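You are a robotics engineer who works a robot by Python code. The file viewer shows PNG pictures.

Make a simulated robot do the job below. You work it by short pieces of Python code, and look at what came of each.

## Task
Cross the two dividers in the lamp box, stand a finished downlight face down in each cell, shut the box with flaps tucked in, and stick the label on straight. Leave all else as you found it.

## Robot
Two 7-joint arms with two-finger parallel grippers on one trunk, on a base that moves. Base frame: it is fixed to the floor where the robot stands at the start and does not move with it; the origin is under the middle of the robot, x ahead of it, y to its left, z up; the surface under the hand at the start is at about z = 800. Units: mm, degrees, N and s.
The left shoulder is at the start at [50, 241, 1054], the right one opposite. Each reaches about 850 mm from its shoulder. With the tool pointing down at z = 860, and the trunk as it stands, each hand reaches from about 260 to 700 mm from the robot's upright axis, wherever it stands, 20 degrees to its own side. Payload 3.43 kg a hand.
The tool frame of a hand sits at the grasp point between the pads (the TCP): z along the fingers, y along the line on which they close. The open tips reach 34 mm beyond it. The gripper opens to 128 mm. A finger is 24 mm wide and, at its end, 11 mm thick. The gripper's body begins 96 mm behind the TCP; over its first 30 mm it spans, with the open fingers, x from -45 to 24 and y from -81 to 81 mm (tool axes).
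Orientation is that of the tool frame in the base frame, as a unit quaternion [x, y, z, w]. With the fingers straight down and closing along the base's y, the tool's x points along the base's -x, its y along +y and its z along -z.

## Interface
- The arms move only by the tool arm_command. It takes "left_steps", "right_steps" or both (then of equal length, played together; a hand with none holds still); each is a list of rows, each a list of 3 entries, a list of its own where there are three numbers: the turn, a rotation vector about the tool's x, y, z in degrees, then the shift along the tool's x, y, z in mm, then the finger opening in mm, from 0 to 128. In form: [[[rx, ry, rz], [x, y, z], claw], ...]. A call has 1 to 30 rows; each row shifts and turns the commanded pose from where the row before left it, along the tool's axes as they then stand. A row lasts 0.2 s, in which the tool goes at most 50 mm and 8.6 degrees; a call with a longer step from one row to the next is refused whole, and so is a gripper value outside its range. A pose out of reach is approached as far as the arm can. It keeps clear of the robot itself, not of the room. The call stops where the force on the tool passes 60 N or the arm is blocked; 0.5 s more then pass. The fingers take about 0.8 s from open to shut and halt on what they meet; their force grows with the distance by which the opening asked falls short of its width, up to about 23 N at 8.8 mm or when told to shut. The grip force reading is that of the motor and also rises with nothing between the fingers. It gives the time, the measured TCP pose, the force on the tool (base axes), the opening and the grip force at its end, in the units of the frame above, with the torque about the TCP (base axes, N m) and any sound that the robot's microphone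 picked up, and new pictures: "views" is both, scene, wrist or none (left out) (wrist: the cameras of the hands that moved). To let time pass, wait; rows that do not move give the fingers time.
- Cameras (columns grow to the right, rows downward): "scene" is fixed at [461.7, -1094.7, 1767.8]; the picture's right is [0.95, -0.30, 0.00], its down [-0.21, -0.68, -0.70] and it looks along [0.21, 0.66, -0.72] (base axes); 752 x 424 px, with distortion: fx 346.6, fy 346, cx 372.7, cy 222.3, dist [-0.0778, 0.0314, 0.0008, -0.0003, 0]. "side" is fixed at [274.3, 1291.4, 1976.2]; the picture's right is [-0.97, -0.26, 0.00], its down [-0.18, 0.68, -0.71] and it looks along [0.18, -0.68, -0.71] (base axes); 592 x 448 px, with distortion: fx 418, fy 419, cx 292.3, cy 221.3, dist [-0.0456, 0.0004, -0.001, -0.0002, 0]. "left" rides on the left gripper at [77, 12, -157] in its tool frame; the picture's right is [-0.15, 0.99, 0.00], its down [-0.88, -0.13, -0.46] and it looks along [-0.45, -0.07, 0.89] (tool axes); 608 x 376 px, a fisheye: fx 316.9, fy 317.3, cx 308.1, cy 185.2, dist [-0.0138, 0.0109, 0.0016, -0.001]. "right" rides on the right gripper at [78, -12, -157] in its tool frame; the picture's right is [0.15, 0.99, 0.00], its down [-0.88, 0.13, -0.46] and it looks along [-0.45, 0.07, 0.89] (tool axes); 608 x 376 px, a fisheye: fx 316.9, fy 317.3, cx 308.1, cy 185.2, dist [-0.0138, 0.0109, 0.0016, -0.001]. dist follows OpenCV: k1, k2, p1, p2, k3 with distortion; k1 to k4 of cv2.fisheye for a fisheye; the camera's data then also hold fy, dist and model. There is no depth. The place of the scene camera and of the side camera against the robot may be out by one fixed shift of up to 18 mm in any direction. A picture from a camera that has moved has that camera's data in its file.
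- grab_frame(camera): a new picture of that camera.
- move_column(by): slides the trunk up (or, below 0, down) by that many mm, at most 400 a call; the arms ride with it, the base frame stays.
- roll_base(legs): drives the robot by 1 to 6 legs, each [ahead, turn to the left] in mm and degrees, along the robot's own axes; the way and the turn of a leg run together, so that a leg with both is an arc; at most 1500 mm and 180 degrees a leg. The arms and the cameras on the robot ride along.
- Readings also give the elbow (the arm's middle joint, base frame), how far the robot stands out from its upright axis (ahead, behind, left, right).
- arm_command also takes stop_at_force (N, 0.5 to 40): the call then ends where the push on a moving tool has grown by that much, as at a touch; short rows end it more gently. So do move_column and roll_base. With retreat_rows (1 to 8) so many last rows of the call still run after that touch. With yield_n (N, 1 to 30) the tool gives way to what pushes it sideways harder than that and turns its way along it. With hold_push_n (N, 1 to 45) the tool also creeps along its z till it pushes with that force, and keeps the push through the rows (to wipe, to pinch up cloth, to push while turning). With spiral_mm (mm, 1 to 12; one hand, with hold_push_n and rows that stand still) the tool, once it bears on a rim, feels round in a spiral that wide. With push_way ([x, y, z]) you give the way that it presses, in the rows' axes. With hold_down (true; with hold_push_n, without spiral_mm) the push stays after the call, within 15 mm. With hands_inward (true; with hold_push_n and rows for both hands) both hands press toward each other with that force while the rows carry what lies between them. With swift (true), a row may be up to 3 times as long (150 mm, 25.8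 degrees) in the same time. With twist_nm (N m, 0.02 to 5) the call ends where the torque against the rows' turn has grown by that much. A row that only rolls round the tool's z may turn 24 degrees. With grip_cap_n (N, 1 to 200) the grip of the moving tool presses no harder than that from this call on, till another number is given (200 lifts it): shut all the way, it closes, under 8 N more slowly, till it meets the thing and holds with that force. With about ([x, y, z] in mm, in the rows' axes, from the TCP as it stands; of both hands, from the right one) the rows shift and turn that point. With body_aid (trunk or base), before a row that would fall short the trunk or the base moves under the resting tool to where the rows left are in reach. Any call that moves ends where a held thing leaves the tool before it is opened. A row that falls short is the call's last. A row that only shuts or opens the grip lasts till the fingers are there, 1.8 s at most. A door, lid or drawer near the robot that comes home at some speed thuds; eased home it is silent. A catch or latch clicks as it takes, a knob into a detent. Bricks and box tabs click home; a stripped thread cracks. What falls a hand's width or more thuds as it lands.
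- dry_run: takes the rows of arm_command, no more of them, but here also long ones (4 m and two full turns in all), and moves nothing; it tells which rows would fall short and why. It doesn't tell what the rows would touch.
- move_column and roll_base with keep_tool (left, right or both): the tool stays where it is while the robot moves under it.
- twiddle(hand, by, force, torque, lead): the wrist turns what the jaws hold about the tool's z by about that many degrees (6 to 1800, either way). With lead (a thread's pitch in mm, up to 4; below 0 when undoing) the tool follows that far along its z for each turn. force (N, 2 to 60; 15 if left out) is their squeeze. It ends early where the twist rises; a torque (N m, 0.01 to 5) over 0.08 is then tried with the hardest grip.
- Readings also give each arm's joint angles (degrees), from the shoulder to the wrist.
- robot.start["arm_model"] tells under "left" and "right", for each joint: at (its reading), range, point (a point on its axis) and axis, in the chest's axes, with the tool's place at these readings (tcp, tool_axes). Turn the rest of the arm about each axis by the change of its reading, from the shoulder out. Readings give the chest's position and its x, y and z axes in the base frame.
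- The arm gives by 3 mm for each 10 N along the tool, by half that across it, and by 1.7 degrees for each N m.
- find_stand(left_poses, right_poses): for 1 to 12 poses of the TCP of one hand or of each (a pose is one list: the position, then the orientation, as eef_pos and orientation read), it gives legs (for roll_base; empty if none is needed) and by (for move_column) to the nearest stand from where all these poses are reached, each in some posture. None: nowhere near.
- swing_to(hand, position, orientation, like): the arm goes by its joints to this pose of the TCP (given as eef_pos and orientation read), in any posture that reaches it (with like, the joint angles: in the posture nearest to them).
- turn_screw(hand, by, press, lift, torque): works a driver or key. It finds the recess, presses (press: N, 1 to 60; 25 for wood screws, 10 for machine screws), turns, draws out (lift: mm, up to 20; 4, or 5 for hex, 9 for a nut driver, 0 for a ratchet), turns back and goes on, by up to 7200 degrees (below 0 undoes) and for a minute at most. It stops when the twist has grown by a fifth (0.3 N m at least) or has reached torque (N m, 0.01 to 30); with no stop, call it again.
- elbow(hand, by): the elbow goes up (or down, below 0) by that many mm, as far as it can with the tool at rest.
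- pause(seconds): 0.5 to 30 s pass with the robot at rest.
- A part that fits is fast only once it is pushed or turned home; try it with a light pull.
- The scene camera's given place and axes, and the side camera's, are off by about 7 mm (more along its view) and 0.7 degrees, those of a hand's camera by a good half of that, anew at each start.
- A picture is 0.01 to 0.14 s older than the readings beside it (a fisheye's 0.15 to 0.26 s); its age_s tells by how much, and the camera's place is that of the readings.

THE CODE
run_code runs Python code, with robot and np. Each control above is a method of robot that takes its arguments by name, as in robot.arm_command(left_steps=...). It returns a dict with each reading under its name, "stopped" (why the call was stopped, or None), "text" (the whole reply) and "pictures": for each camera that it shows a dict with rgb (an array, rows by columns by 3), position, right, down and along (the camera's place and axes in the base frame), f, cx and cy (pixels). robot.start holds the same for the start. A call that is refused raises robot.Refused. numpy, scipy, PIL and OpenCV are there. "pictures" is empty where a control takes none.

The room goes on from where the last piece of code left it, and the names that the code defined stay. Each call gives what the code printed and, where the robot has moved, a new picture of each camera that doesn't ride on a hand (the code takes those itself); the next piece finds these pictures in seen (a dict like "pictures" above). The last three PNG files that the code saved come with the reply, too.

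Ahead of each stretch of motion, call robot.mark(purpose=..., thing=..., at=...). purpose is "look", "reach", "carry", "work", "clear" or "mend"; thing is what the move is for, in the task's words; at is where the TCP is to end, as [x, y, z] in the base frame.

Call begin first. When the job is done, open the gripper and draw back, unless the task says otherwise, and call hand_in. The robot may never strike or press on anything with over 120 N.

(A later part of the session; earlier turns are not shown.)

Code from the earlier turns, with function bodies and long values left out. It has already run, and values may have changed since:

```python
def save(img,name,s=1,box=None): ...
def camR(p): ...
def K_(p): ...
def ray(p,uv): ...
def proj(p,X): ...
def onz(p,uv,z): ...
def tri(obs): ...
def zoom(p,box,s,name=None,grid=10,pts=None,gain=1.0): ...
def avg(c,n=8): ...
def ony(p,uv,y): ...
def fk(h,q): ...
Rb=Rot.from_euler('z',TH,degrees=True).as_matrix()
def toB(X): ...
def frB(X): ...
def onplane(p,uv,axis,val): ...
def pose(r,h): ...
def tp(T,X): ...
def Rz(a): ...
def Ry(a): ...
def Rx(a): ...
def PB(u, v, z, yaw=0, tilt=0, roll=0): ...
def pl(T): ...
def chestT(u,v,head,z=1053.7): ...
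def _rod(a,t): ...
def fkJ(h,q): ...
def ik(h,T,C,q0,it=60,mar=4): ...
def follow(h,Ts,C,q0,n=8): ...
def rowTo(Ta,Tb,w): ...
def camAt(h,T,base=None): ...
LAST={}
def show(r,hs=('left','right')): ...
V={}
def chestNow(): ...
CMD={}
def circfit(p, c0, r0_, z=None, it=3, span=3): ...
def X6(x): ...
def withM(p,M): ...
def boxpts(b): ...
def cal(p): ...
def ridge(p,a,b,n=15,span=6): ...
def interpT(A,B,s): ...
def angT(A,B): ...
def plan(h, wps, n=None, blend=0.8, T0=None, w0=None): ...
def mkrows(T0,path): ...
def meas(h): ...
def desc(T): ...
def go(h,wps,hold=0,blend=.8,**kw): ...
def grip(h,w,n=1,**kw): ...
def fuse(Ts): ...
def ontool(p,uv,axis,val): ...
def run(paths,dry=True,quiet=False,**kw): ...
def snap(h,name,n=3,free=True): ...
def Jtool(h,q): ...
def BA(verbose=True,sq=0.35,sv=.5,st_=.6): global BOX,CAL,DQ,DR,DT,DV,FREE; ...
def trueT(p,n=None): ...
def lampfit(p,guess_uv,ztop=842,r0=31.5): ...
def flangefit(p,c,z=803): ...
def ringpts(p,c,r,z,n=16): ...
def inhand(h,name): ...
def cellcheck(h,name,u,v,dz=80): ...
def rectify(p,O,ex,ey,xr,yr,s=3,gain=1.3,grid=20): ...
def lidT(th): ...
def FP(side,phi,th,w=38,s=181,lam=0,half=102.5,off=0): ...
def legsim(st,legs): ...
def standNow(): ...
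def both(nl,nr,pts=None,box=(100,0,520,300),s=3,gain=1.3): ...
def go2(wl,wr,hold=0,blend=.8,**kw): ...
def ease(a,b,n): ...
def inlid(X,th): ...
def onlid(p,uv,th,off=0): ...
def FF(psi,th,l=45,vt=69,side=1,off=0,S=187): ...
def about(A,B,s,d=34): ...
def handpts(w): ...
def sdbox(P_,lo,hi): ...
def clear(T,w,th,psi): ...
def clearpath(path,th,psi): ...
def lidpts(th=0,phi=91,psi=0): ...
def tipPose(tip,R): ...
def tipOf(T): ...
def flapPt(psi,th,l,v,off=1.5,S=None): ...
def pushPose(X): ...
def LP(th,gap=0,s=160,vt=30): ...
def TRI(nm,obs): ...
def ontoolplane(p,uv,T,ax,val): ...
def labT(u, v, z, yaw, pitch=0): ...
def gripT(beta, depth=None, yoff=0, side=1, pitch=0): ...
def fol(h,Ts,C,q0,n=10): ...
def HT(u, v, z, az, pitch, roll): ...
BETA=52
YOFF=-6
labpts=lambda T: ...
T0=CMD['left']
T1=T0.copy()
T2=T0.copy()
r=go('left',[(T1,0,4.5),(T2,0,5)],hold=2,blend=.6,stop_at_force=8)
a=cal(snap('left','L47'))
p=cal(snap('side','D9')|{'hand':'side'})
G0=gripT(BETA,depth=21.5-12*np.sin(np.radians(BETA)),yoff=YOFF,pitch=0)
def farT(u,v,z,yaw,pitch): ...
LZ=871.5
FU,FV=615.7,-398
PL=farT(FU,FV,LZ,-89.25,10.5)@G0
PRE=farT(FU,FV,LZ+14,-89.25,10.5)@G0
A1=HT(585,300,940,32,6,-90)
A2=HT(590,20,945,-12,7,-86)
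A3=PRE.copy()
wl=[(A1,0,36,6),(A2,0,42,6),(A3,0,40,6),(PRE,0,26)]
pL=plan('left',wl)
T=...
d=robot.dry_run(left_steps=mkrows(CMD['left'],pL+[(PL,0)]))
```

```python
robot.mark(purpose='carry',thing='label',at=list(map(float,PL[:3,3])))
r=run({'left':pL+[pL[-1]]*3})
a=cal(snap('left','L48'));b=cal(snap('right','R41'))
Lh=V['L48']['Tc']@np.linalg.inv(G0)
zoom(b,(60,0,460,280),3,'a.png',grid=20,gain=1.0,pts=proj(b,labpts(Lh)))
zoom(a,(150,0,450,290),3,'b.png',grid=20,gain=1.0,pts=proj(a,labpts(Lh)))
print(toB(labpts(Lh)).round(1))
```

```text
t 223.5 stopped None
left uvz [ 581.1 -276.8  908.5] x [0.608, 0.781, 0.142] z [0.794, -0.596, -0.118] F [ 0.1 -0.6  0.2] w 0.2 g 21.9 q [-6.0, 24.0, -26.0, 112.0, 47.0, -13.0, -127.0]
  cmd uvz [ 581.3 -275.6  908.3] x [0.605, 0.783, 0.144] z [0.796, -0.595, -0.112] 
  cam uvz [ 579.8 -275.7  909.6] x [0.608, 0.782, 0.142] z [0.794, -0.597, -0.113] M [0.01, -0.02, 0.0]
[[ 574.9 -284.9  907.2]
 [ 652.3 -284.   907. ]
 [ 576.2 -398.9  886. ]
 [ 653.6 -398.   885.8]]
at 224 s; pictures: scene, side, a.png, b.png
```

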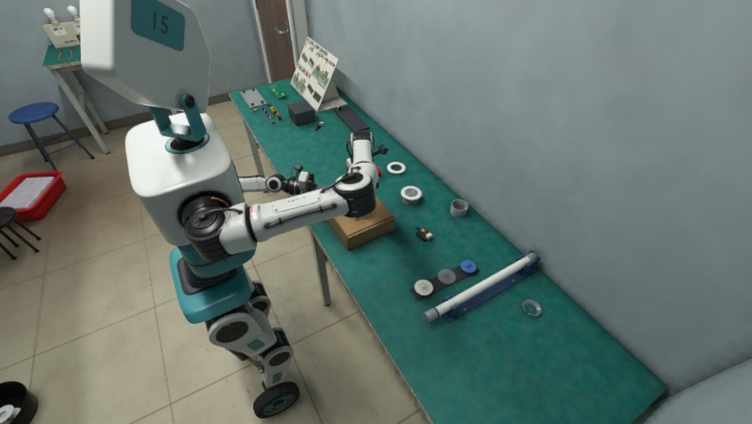

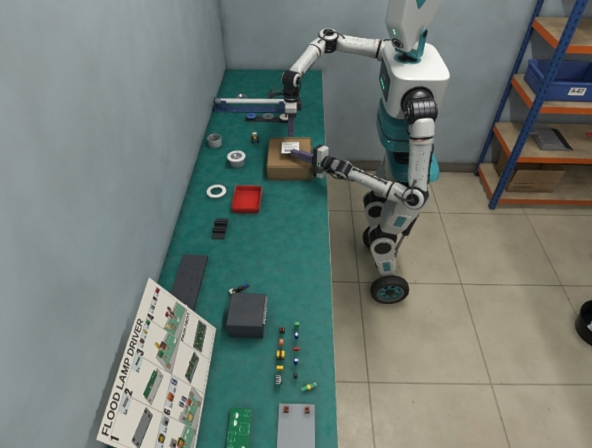

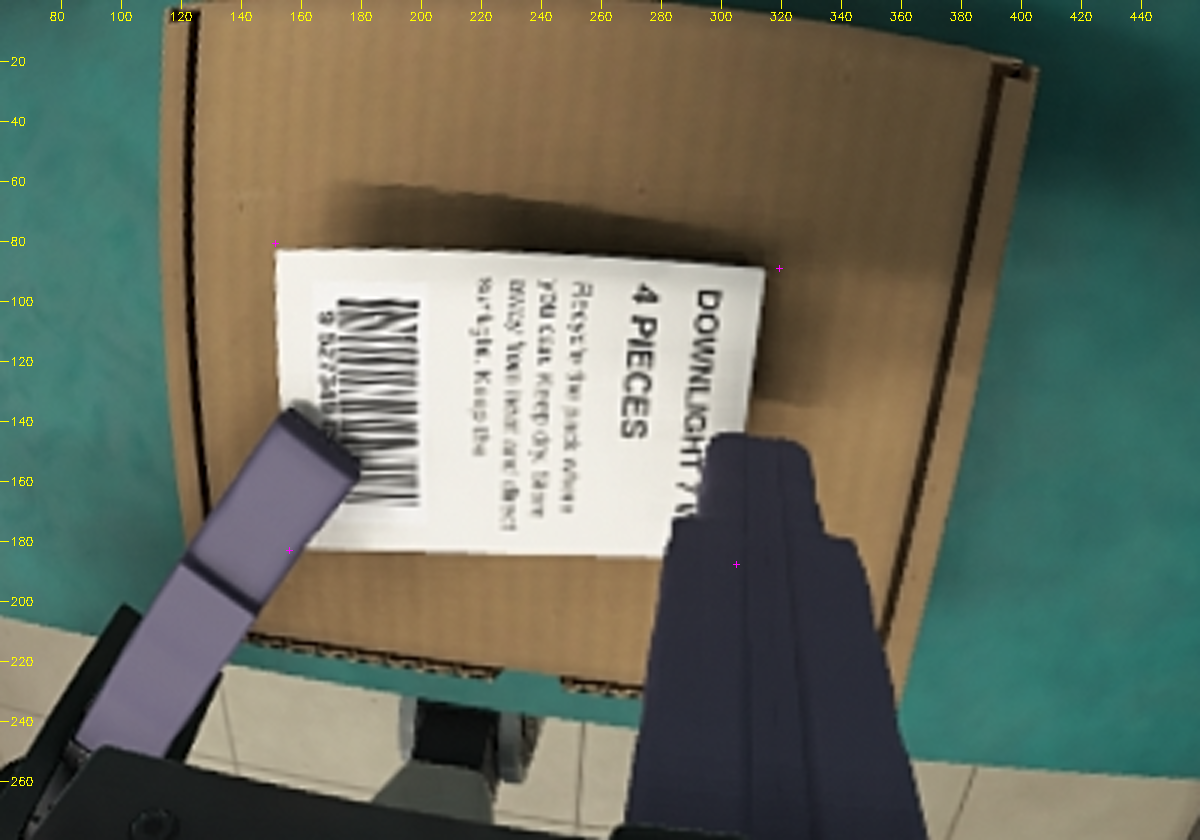

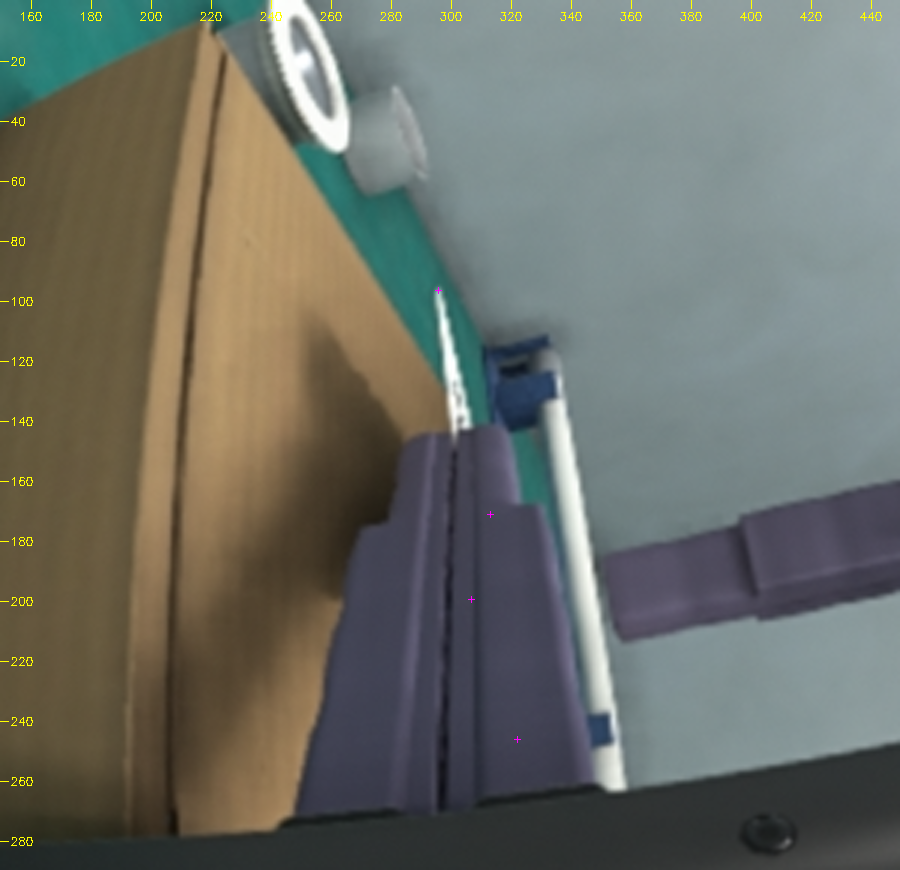

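```python
from scipy.ndimage import map_coordinates,gaussian_filter1d
def edgefit(p,T,A,B,n=25,w=7,sign=1,ch=2):
    # edge near the segment A-B (plane coords of frame T); returns points in plane coords
    img=p['rgb'].astype(float);img=img[...,ch] if ch is not None else img[...,0]-img[...,1]
    A=np.array(A,float);B=np.array(B,float);d=(B-A)/np.linalg.norm(B-A);nn=np.array([-d[1],d[0]]);o=np.arange(-w,w,.1);P=[]
    for s in np.linspace(0,1,n):
        Q=A+s*(B-A)+o[:,None]*nn;uv=proj(p,tp(T,np.c_[Q,np.zeros(len(Q))]))
        g=gaussian_filter1d(map_coordinates(img,[uv[:,1],uv[:,0]],order=1),5,order=1)*sign;P.append(Q[np.argmax(g)])
    P=np.array(P);c=P.mean(0);v=np.linalg.svd(P-c)[2][0];v*=np.sign(v@d)
    return c,np.degrees(np.arctan2(d[0]*v[1]-d[1]*v[0],d@v)),np.std((P-c)@[-v[1],v[0]])
def fmt(x): return 'c %s ang %.2f sd %.2f'%(x[0].round(1),x[1],x[2])
print('left long',fmt(edgefit(b,Lh,(5,38.7),(108,38.7),sign=-1)))
print('right long',fmt(edgefit(b,Lh,(12,-38.7),(88,-38.7),sign=1)))
print('near',fmt(edgefit(b,Lh,(0,6),(0,34),sign=-1)))
print('far',fmt(edgefit(b,Lh,(116,0),(116,34),sign=1)))
print('Lh yaw',np.degrees(np.arctan2(*(Rb.T@Lh[:3,0])[[1,0]])))
BT=labT(0,0,871,0)
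print('box left',fmt(edgefit(b,BT,(565,-229),(700,-228),sign=-1,ch=None)))
print('box right',fmt(edgefit(b,BT,(545,-456),(700,-454),sign=1,ch=None)))
print('box back',fmt(edgefit(b,BT,(713,-440),(712,-385),sign=1,ch=None,w=4)))
b0=cal('R40')
print('box front',fmt(edgefit(b0,BT,(518,-328),(517,-238),sign=-1,ch=None,w=4)))
```

```text
left long c [56.5 37.7] ang 0.49 sd 0.10
right long c [ 50.  -37.8] ang 0.75 sd 0.15
near c [ 0.2 20. ] ang 0.30 sd 0.10
far c [113.  17.] ang 0.33 sd 0.13
Lh yaw -89.35878861998567
box left c [ 632.5 -227.5] ang 0.04 sd 0.10
box right c [ 622.5 -454.8] ang -0.07 sd 0.09
box back c [ 713.8 -412.5] ang -0.36 sd 0.08
box front c [ 517.2 -283. ] ang -0.06 sd 0.21
at 224 s; pictures: none, as the robot has not moved
```

```python
LL=113
G1=np.linalg.inv(X6([0.1,-0.45,0,0,0,0.5]))@G0
def farT(u,v,z,yaw,pitch):
    T=labT(u,v,z,yaw,pitch);T[:3,3]-=LL*T[:3,0];return T
labpts=lambda T:tp(T,[(0,-37.8,0),(0,37.8,0),(LL,-37.8,0),(LL,37.8,0)])
off=toB(V['L48']['Tc'][:3,3]-CMD['left'][:3,3]);print(off.round(1))
PL=farT(616.2-off[0],-397.7-off[1],871.3,-89.4+0.1,10.7)@G1
R1=PB(616,-396,881+34,180.6,0)
robot.mark(purpose='carry',thing='label',at=list(map(float,PL[:3,3])))
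n=6
pL=[(interpT(CMD['left'],PL,s),0) for s in ease(0,1,n)];pR=[(interpT(CMD['right'],R1,s),0) for s in ease(0,1,n)]
r=run({'left':pL+[pL[-1]]*3,'right':pR+[pR[-1]]*3})
print({k:toB(r[k]).round(1) for k in r if 'mean' in k})
a=cal(snap('left','L49'));b=cal(snap('right','R42'))
Lh=V['L49']['Tc']@np.linalg.inv(G1)
zoom(b,(40,0,460,280),3,'a.png',grid=20,gain=1.0,pts=proj(b,labpts(Lh)))
zoom(a,(150,0,450,290),3,'b.png',grid=20,gain=1.0,pts=proj(a,labpts(Lh)))
print(toB(labpts(Lh)).round(1))
```

```text
[-0.6 -0.4  0.5]
t 225.4 stopped None
left uvz [ 582.4 -277.1  893.7] x [0.613, 0.777, 0.142] z [0.79, -0.603, -0.113] F [ 0.3  0.2 -0.7] w 0.2 g 21.6 q [-4.0, 26.0, -30.0, 108.0, 49.0, -8.0, -127.0]
right uvz [ 618.1 -398.2  915.8] x [1.0, 0.007, 0.002] z [0.002, -0.0, -1.0] F [-1.1  0.8 -0.1] w 0.0 g 18.8 q [92.0, 15.0, -106.0, 76.0, -85.0, 76.0, 61.0]
  cmd uvz [ 583.  -277.5  894. ] x [0.613, 0.777, 0.145] z [0.79, -0.602, -0.116] 
  cam uvz [ 582.3 -276.9  893.6] x [0.614, 0.776, 0.141] z [0.789, -0.604, -0.112] M [0.02, -0.04, -0.03]
  cmd uvz [ 616. -396.  915.] x [1.0, 0.01, 0.0] z [0.0, 0.0, -1.0] 
  cam uvz [ 616.  -395.8  915.2] x [1.0, 0.006, -0.0] z [-0.0, -0.002, -1.0] M [-0.02, 0.04, 0.0]
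{'left_mean force': array([ 0.1, -0.2,  0.3]), 'right_mean force': array([ 0.3, -0.2, -0.5])}
[[ 577.2 -286.4  892.1]
 [ 652.7 -285.5  892.1]
 [ 578.4 -397.5  871.5]
 [ 654.  -396.6  871.5]]
at 225 s; pictures: scene, side, a.png, b.png
```

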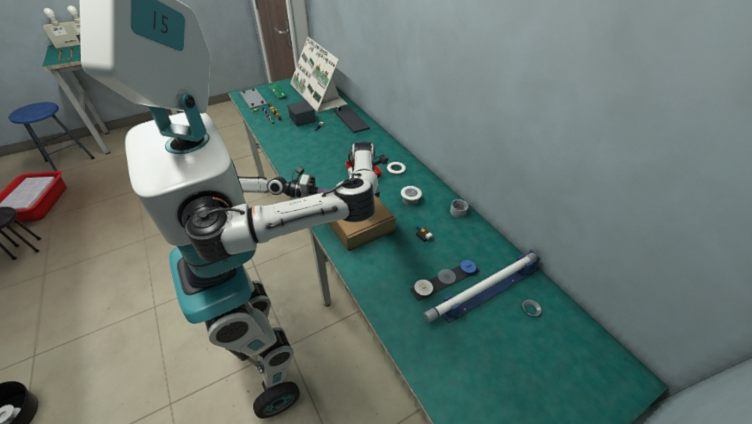

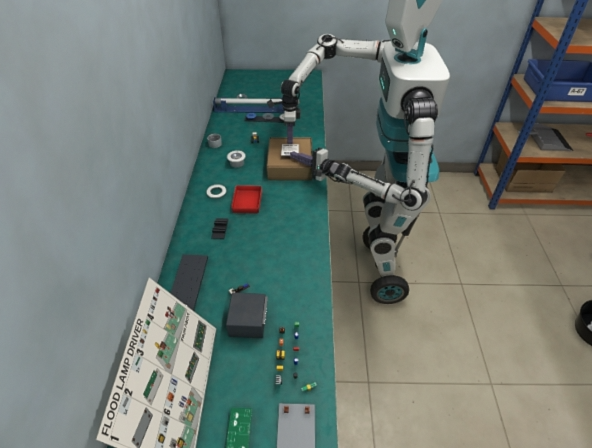

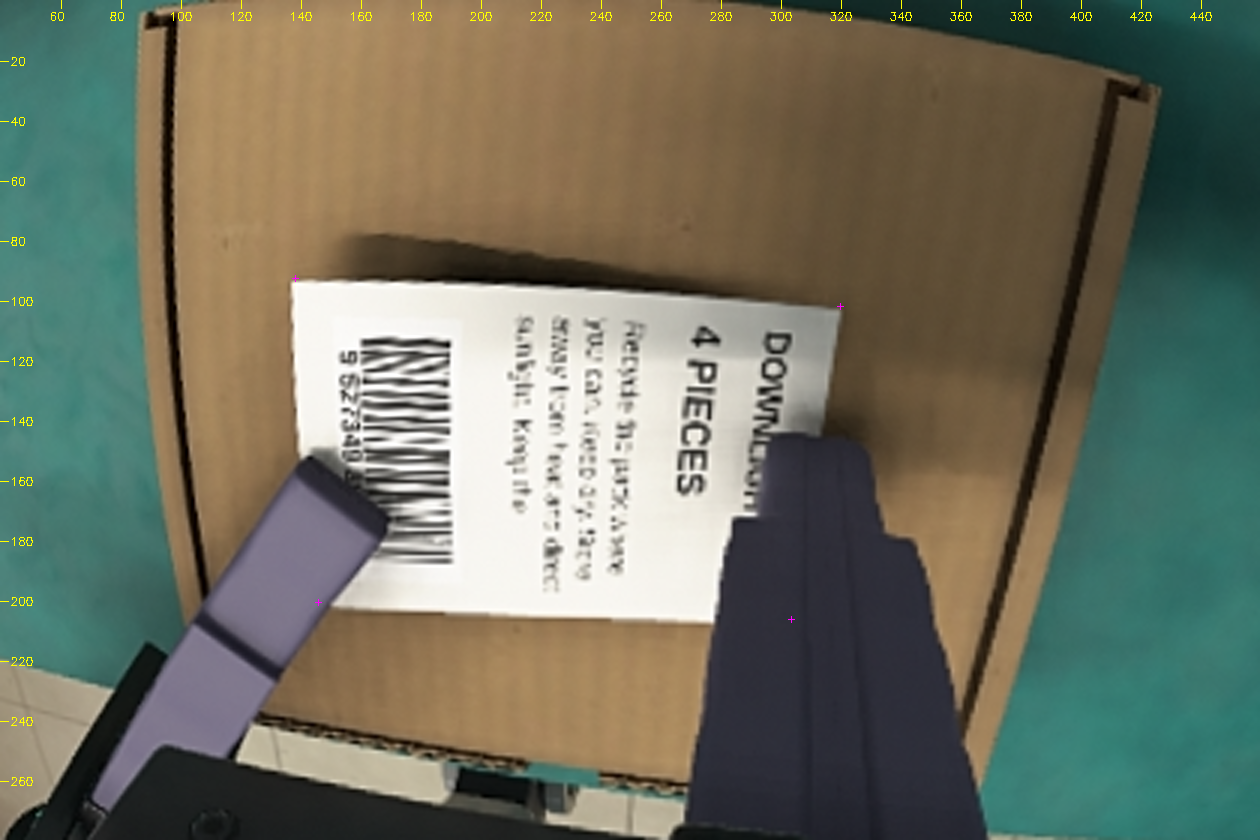

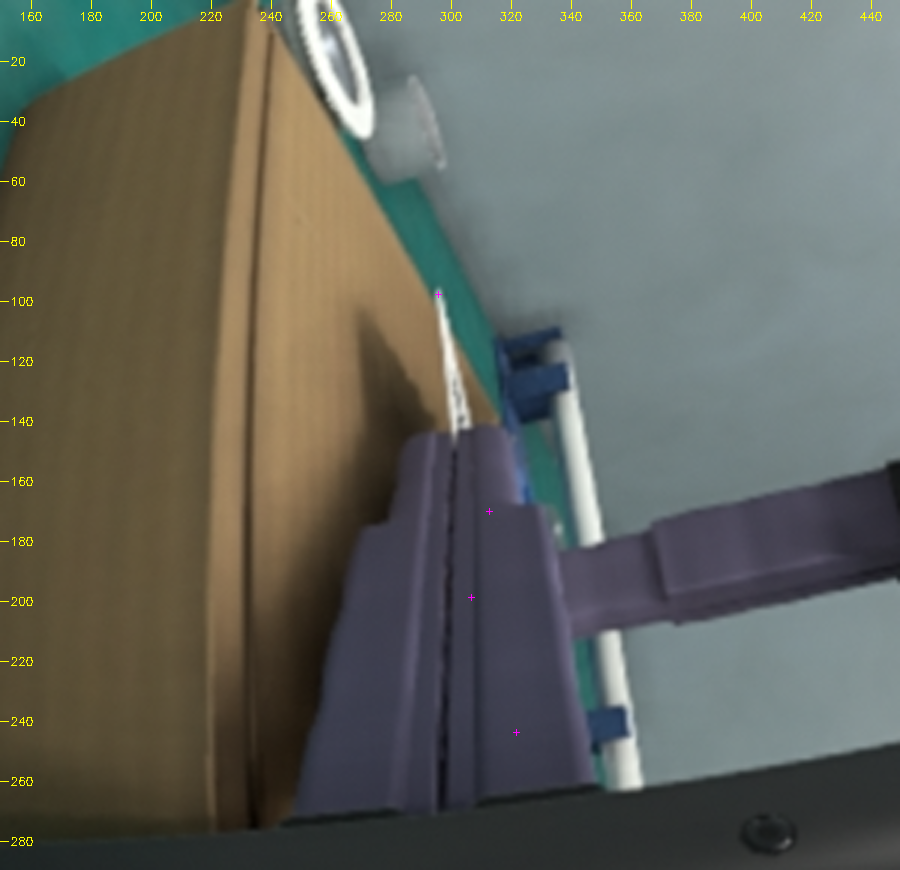

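```python
e=[edgefit(b,Lh,(5,37.8),(108,37.8),sign=-1),edgefit(b,Lh,(12,-37.8),(88,-37.8),sign=1),edgefit(b,Lh,(0,6),(0,34),sign=-1),edgefit(b,Lh,(113,12),(113,34),sign=1)]
y=np.degrees(np.arctan2(*(Rb.T@Lh[:3,0])[[1,0]]))+90;print('label',[round(y+x[1],2) for x in e])
print('box',round(.42+edgefit(b,BT,(565,-229),(700,-228),sign=-1,ch=None)[1],2),round(.74+edgefit(b,BT,(545,-456),(700,-454),sign=1,ch=None)[1],2))
R2=PB(616,-395,875+34,180.6,0)
robot.mark(purpose='work',thing='label',at=list(map(float,R2[:3,3])))
rows=mkrows(CMD['right'],[(interpT(CMD['right'],R2,.6),0),(R2,0)]+[(R2,0)]*4)
r=robot.arm_command(right_steps=rows,hold_push_n=3,hold_down=True)
show(r);print(r['text'][:300]);print({k:toB(r[k]).round(1) for k in r if 'mean' in k},r['left_moment'])
CMD['right']=fuse([meas('right'),pose(r,'right')]);print(desc(CMD['right']))
```

```text
label [np.float64(0.6), np.float64(0.59), np.float64(0.37), np.float64(0.8)]
box 0.51 0.65
t 226.8 stopped None
left uvz [ 582.3 -277.1  893.7] x [0.612, 0.778, 0.144] z [0.791, -0.601, -0.113] F [-0.1 -0.6 -0.3] w 0.2 g 21.6 q [-4.0, 26.0, -30.0, 108.0, 49.0, -8.0, -128.0]
right uvz [ 617.9 -395.4  908.4] x [1.0, 0.007, 0.002] z [0.002, 0.002, -1.0] F [-0.1 -0.2  2.9] w 0.0 g 17.8 q [91.0, 15.0, -106.0, 76.0, -85.0, 75.0, 61.0]
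t: 226.8
left_eef_pos: [630.7, -134.6, 893.7]
left_orientation: [0.653, 0.361, 0.403, 0.53]
left_force: [0.0, -0.6, -0.3]
left_mean force: [0.28, 0.28, -0.45]
left_moment: [0.02, -0.05, 0.0]
left_width: 0.2
left_finger_force: 21.6
left_joint angles: [-4.4, 26.2, -29.8, 108.4, 49.0, -8.2, -127.5]
lef
{'left_mean force': array([ 0.3,  0.2, -0.4]), 'right_mean force': array([-0.5, -0.7,  3.9])} [0.02, -0.05, 0.0]
uvz [ 616.9 -396.   908.1] x [1.0, 0.007, 0.001] z [0.001, 0.001, -1.0]
at 227 s; pictures: scene, side
```

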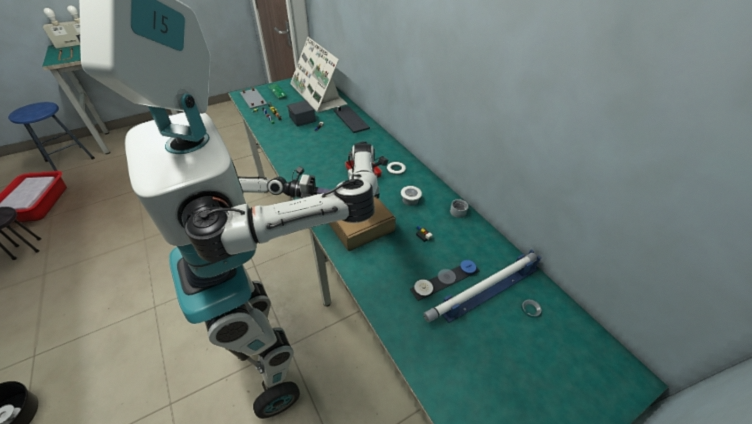

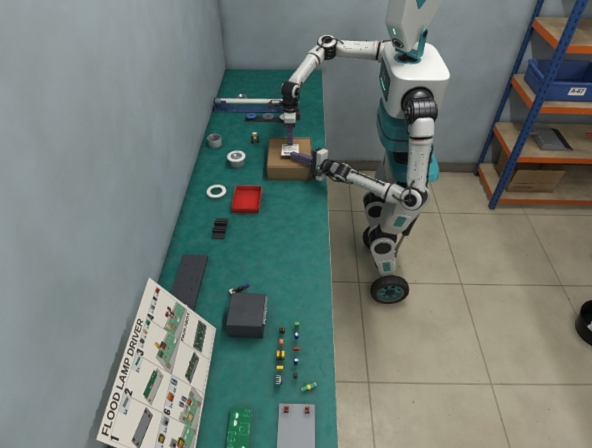

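```python
def sh(T,d):
    X=T.copy();X[:3,3]+=frB(d);return X
T0=CMD['left']
pL=[(sh(T0,[0,0,.3]),7),(sh(T0,[0,0,.8]),7),(sh(T0,[0,0,1.6]),7),(sh(T0,[0,1,2]),7)]
pL+=plan('left',[(sh(T0,[0,26,2]),7,7),(sh(T0,[0,44,5]),7,10)],T0=pL[-1][0],w0=7,blend=.6)
print(clearpath(pL[3:],90,90))
robot.mark(purpose='clear',thing='label',at=list(map(float,pL[-1][0][:3,3])))
r=run({'left':pL+[pL[-1]]*3});show(r)
print({k:toB(r[k]).round(1) for k in r if 'mean' in k})
CMD['right']=fuse([meas('right'),pose(r,'right')])
a=cal(snap('left','L50'));b=cal(snap('right','R43'))
zoom(b,(40,0,460,280),3,'a.png',grid=20,gain=1.0)
zoom(a,(150,60,450,290),4,'b.png',grid=20,gain=1.0)
```

```text
{'lid': (np.float64(1.5), 0), 'front': (np.float64(9.7), 0), 'side': (np.float64(4.0), 5), 'box': (np.float64(5.0), 0), 'table': (np.float64(20.0), 0)}
t 230.2 stopped None
left uvz [ 583.7 -234.3  898.2] x [0.612, 0.778, 0.144] z [0.791, -0.601, -0.113] F [-0.3  0.6 -0.2] w 7.8 g 0.1 q [-2.0, 37.0, -32.0, 109.0, 54.0, -2.0, -123.0]
  cmd uvz [ 583.  -233.5  899. ] x [0.613, 0.777, 0.145] z [0.79, -0.602, -0.116] 
  cam uvz [ 583.3 -234.4  899.1] x [0.614, 0.776, 0.144] z [0.789, -0.604, -0.113] M [0.0, 0.0, 0.02]
t 230.2 stopped None
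left uvz [ 583.7 -234.3  898.2] x [0.612, 0.778, 0.144] z [0.791, -0.601, -0.113] F [-0.3  0.6 -0.2] w 7.8 g 0.1 q [-2.0, 37.0, -32.0, 109.0, 54.0, -2.0, -123.0]
right uvz [ 618.6 -395.8  904.8] x [1.0, 0.007, 0.004] z [0.004, -0.0, -1.0] F [-0.8  0.2  1.7] w 0.0 g 17.8 q [91.0, 15.0, -106.0, 76.0, -86.0, 75.0, 61.0]
{'left_mean force': array([-0.2, -0.3, -0. ]), 'right_mean force': array([-0.2, -0.3,  3.1])}
at 230 s; pictures: scene, side, a.png, b.png
```

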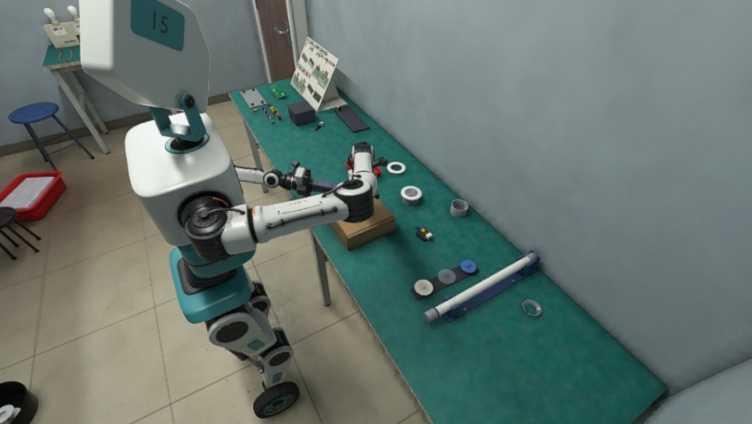

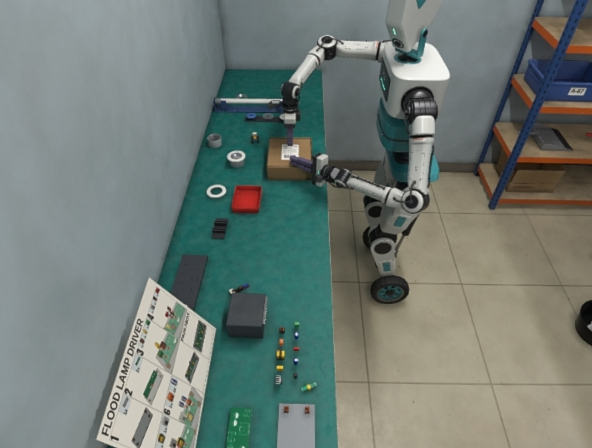

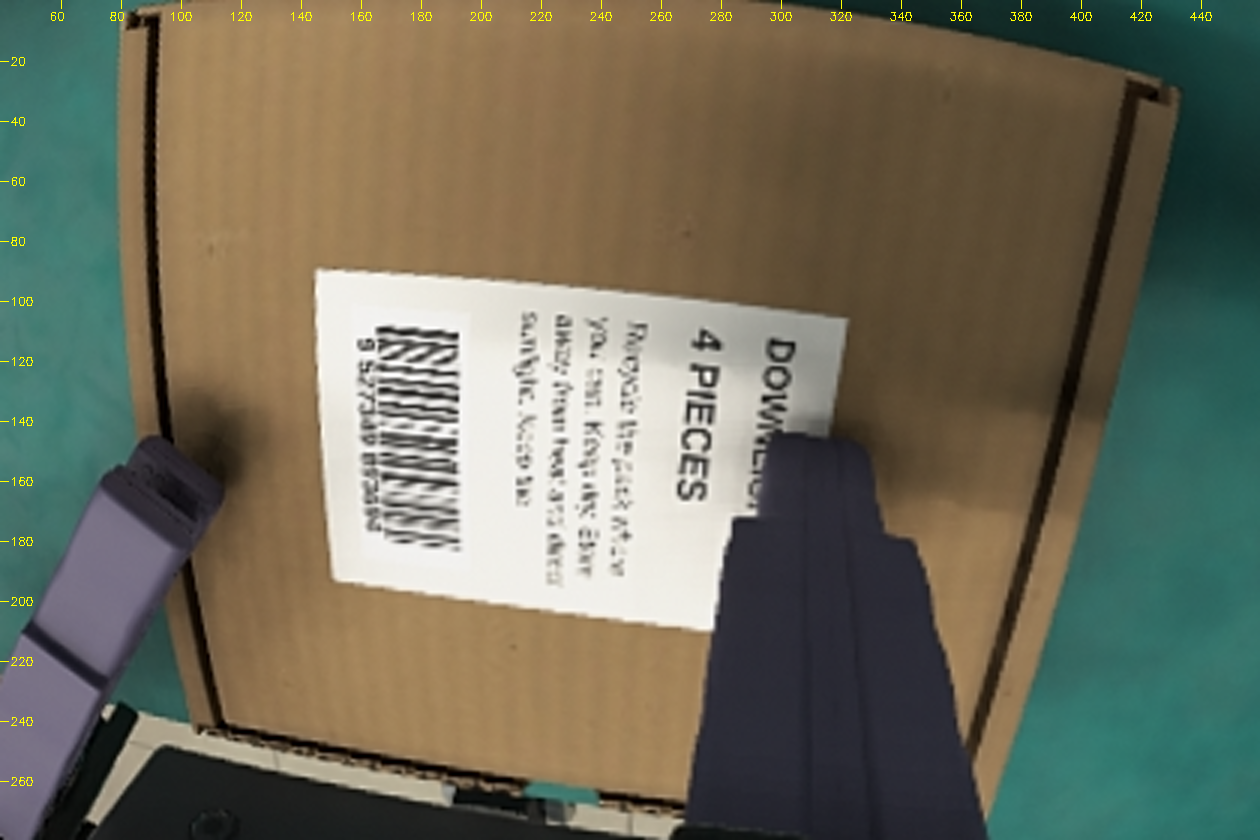

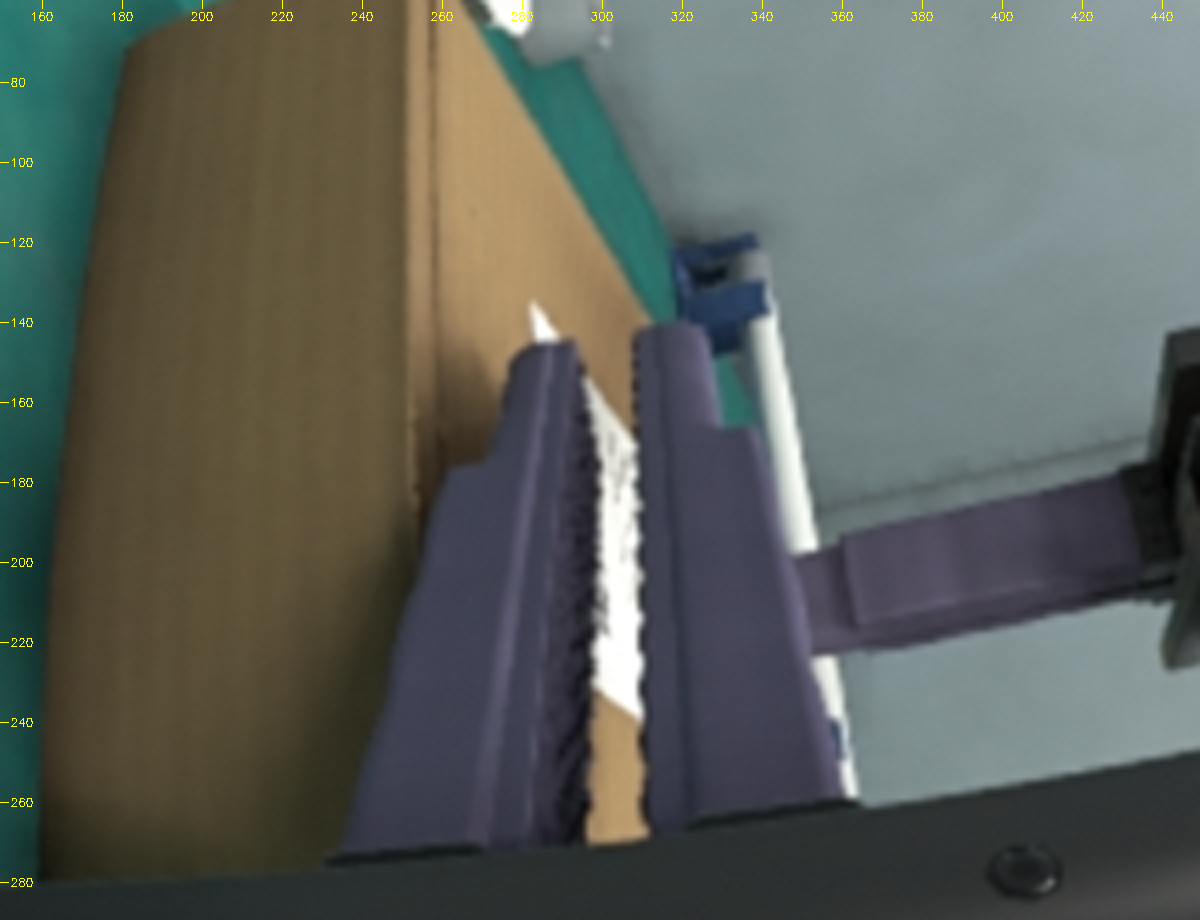

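```python
def labmeas(b,u=615.5,v=-284.5,which=(0,1,2,3),z=870.8):
    L=labT(u,v,z,-89.4);seg=[((5,37.8),(108,37.8),-1),((5,-37.8),(85,-37.8),1),((0,-33),(0,33),-1),((113,14),(113,34),1)]
    for i in which:
        x=edgefit(b,L,seg[i][0],seg[i][1],sign=seg[i][2]);print(' edge',i,toB(tp(L,np.r_[x[0],0]))[0].round(1),'yaw %.2f sd %.2f'%(x[1]+.6,x[2]))
labmeas(b)
BT=labT(0,0,870.8,0)
print('box',fmt(edgefit(b,BT,(565,-229),(700,-227.6),sign=-1,ch=None)),fmt(edgefit(b,BT,(545,-456),(700,-454.4),sign=1,ch=None)))
RP=lambda u,v,z:PB(u,v,z+34,180.6,0)
p=plan('right',[(RP(616,-393,879),0,8),(RP(615.5,-346,879),0,24),(RP(615.5,-341,872.5),0,8)],blend=.6)
robot.mark(purpose='work',thing='label',at=list(map(float,RP(615.5,-341,871)[:3,3])))
r=run({'right':p},quiet=True)
r=robot.arm_command(right_steps=[[[0,0,0],[0,0,0],0]]*6,hold_push_n=10)
show(r,('right',));print({k:toB(r[k]).round(1) for k in r if 'mean' in k})
CMD['right']=fuse([meas('right'),pose(r,'right')]);print(desc(CMD['right']))
a=cal(snap('left','L51'));b=cal(snap('right','R44'))
zoom(b,(100,0,520,280),3,'a.png',grid=20,gain=1.0)
```

```text
edge 0 [ 654.3 -340.6  870.8] yaw 0.65 sd 0.09
 edge 1 [ 578.9 -329.9  870.8] yaw 0.65 sd 0.18
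 edge 2 [ 615.5 -284.3  870.8] yaw 0.64 sd 0.10
 edge 3 [ 640.7 -397.2  870.8] yaw 0.09 sd 0.09
box c [ 632.5 -228.2] ang -0.23 sd 2.41 c [ 622.5 -455.4] ang 0.03 sd 0.09
t 233.2 stopped None
right uvz [ 615.6 -341.1  904.5] x [1.0, 0.015, 0.004] z [0.004, -0.0, -1.0] F [-1.8 -1.9 10.8] w 0.0 g 17.8 q [89.0, 6.0, -105.0, 68.0, -85.0, 76.0, 62.0]
{'left_mean force': array([ 0.2, -0.1,  0.1]), 'right_mean force': array([-1.5, -1.7,  8. ])}
uvz [ 614.4 -341.   904.4] x [1.0, 0.015, 0.002] z [0.002, -0.002, -1.0]
at 233 s; pictures: scene, side, a.png
```

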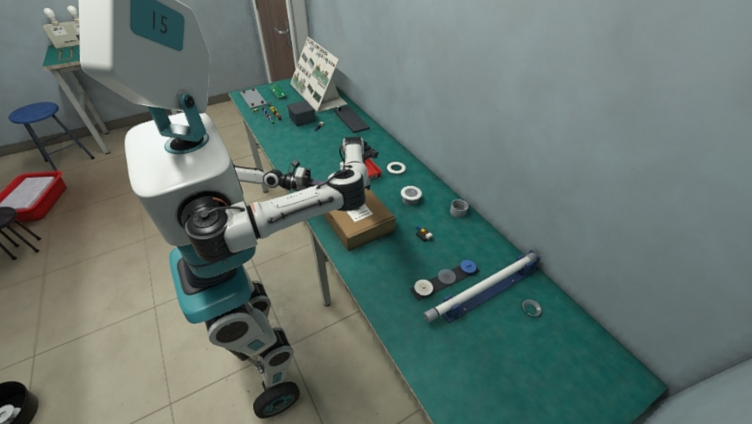

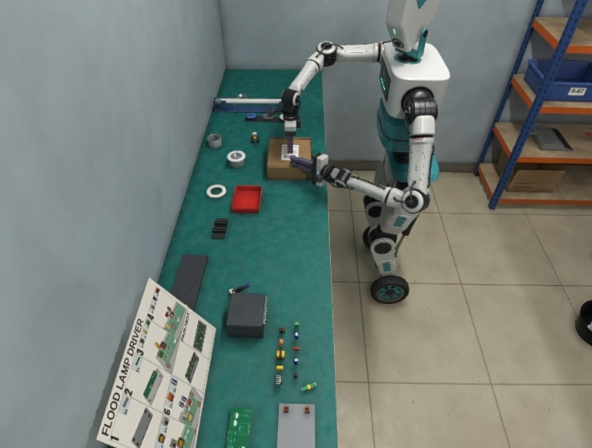

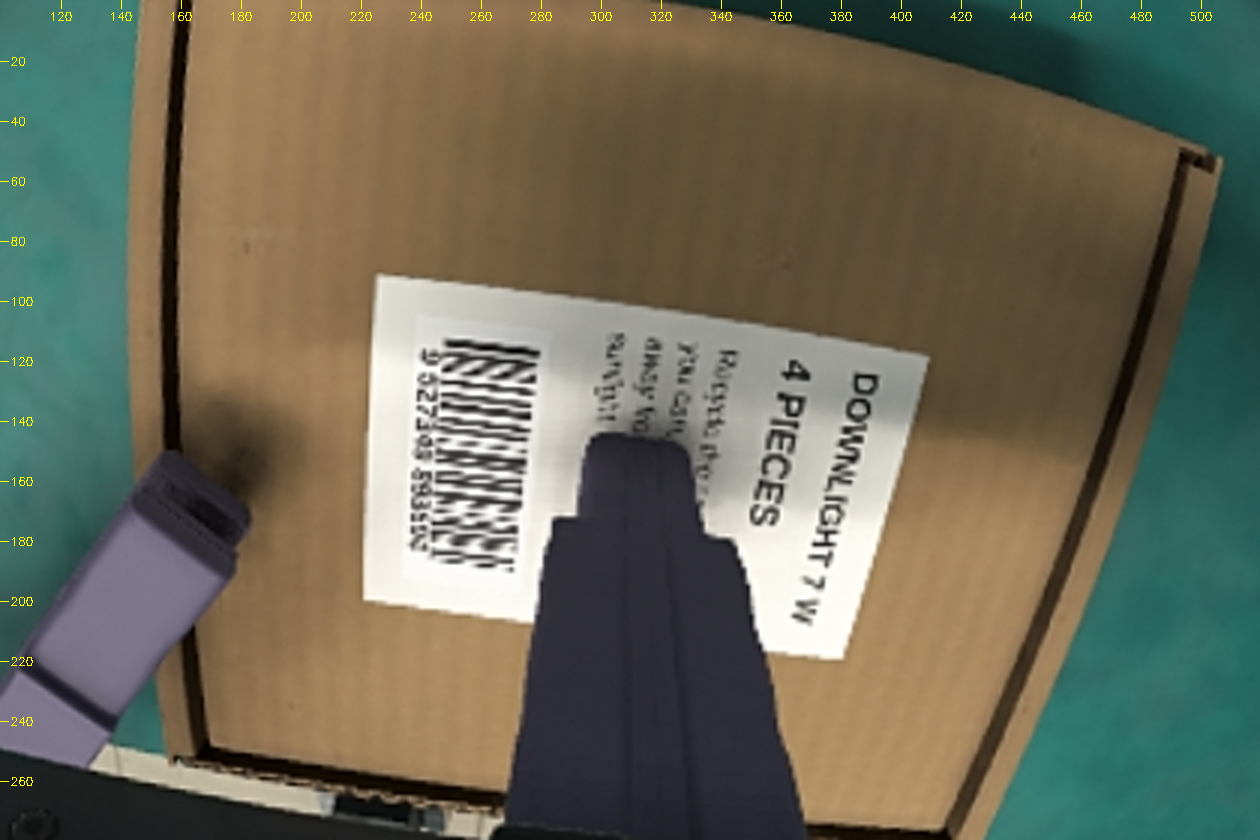

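```python
T0=CMD['left'];Ts=sh(T0,[0,0,-9.3])
robot.mark(purpose='work',thing='lamp box (steady it)',at=list(map(float,Ts[:3,3])))
r=run({'left':[(interpT(T0,Ts,s),7) for s in(.4,.75,.92,1,1,1)]},quiet=True)
print({k:toB(r[k]).round(1) for k in r if 'mean' in k},r['stopped'])
Fl=toB(r['left_mean force'])[2]
def rub(pts,F=5,v=13,hold=1):
    # slide in the tool's own x-y plane through bench points, the push kept by the robot
    T=CMD['right'];z=toB(T[:3,3])[2]-34
    p=plan('right',[(RP(u,vv,z),0,v) for u,vv in pts],T0=RP(*toB(T[:3,3])[:2],z),blend=.7)
    rows=mkrows(RP(*toB(T[:3,3])[:2],z),p+[p[-1]]*hold)
    r=robot.arm_command(right_steps=rows,hold_push_n=F);show(r)
    CMD['right']=fuse([meas('right'),pose(r,'right')]);return r
if 2<Fl<15:
    robot.mark(purpose='work',thing='label',at=list(map(float,RP(615.7,-296,871)[:3,3])))
    r=rub([(615.7,-296)],hold=3)
    print({k:toB(r[k]).round(1) for k in r if 'mean' in k})
    b=cal(snap('right','R45'));labmeas(b,which=(0,3))
    print('box',fmt(edgefit(b,BT,(545,-456),(700,-454.4),sign=1,ch=None)))
    zoom(b,(160,0,580,280),3,'a.png',grid=20,gain=1.0)
```

```text
{'left_mean force': array([0.6, 0.8, 3.7]), 'right_mean force': array([-1.1, -1.9,  9.9])} None
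t 236.3 stopped None
left uvz [ 582.6 -234.   892.3] x [0.611, 0.778, 0.145] z [0.791, -0.601, -0.11] F [-1.5  1.1  4. ] w 7.3 g 0.1 q [-1.0, 38.0, -35.0, 108.0, 54.0, 0.0, -123.0]
right uvz [ 617.  -295.9  903.7] x [1.0, 0.009, 0.003] z [0.004, -0.004, -1.0] F [-1.3 -2.7  4.3] w 0.0 g 17.9 q [88.0, -3.0, -104.0, 59.0, -84.0, 77.0, 62.0]
{'left_mean force': array([-0. ,  0.7,  3.9]), 'right_mean force': array([-0.4, -3.5,  4.9])}
 edge 0 [ 653.4 -340.6  870.8] yaw 0.48 sd 0.12
 edge 3 [ 640.7 -394.9  870.8] yaw -0.26 sd 0.08
box c [ 622.5 -453.3] ang 0.05 sd 0.08
at 236 s; pictures: scene, side, a.png
```

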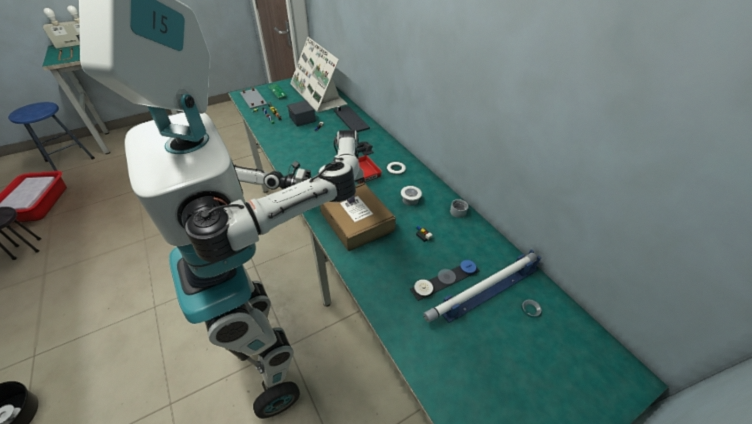

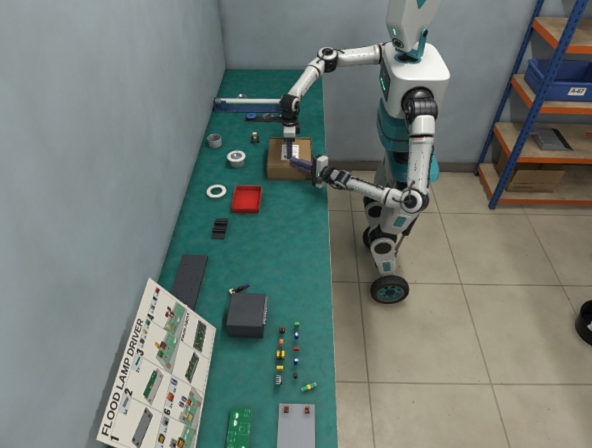

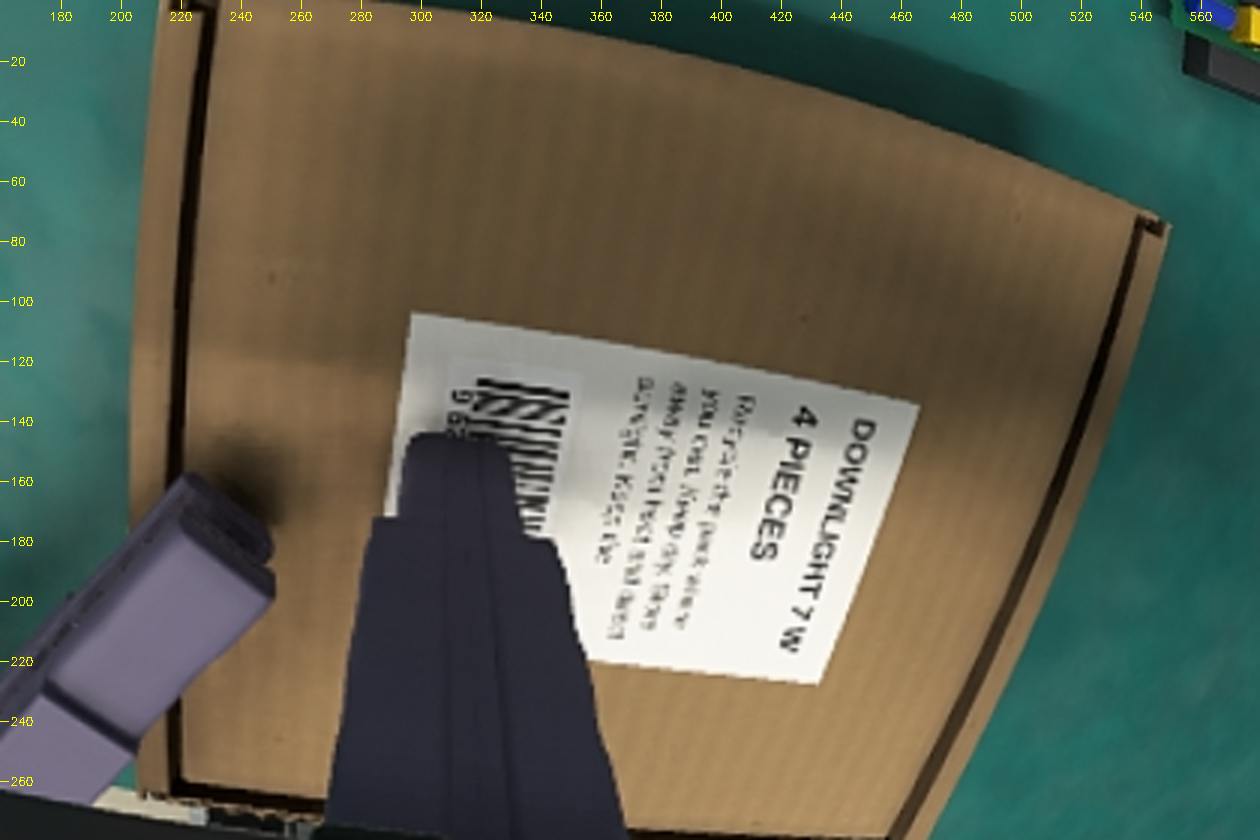

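```python
pts=[(641,-295),(642,-386),(591,-386.5),(590.3,-296)]
T=CMD['right'];z=toB(T[:3,3])[2]-34
d=robot.dry_run(right_steps=mkrows(T,[(RP(u,v,z),0) for u,v in pts]));print(d['text'])
if 'every row' in d['text']:
    robot.mark(purpose='work',thing='label',at=list(map(float,RP(590.3,-296,871)[:3,3])))
    r=rub(pts,F=5,v=13,hold=2)
    print({k:toB(r[k]).round(1) for k in r if 'mean' in k})
    b=cal(snap('right','R46'));labmeas(b,which=(0,3))
    print('box',fmt(edgefit(b,BT,(545,-456),(690,-454.5),sign=1,ch=None)))
    zoom(b,(160,0,580,280),3,'a.png',grid=20,gain=1.0)
```

```text
every row is in reach
t 241.3 stopped None
left uvz [ 582.6 -234.   892.3] x [0.611, 0.778, 0.145] z [0.791, -0.601, -0.11] F [-0.9 -0.5  3.9] w 7.3 g 0.0 q [-1.0, 38.0, -35.0, 108.0, 54.0, 0.0, -123.0]
right uvz [ 590.4 -298.4  903. ] x [1.0, 0.011, 0.001] z [0.002, -0.004, -1.0] F [-0.1 -1.9  4.9] w 0.0 g 18.5 q [88.0, -0.0, -104.0, 68.0, -86.0, 77.0, 68.0]
{'left_mean force': array([-0.5,  0.4,  3.3]), 'right_mean force': array([ 0.1, -3.4,  4.9])}
 edge 0 [ 654.9 -340.6  870.8] yaw -0.24 sd 1.41
 edge 3 [ 640.7 -395.2  870.8] yaw -0.62 sd 0.09
box c [ 617.5 -453.6] ang 0.06 sd 0.11
at 241 s; pictures: scene, side, a.png
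```

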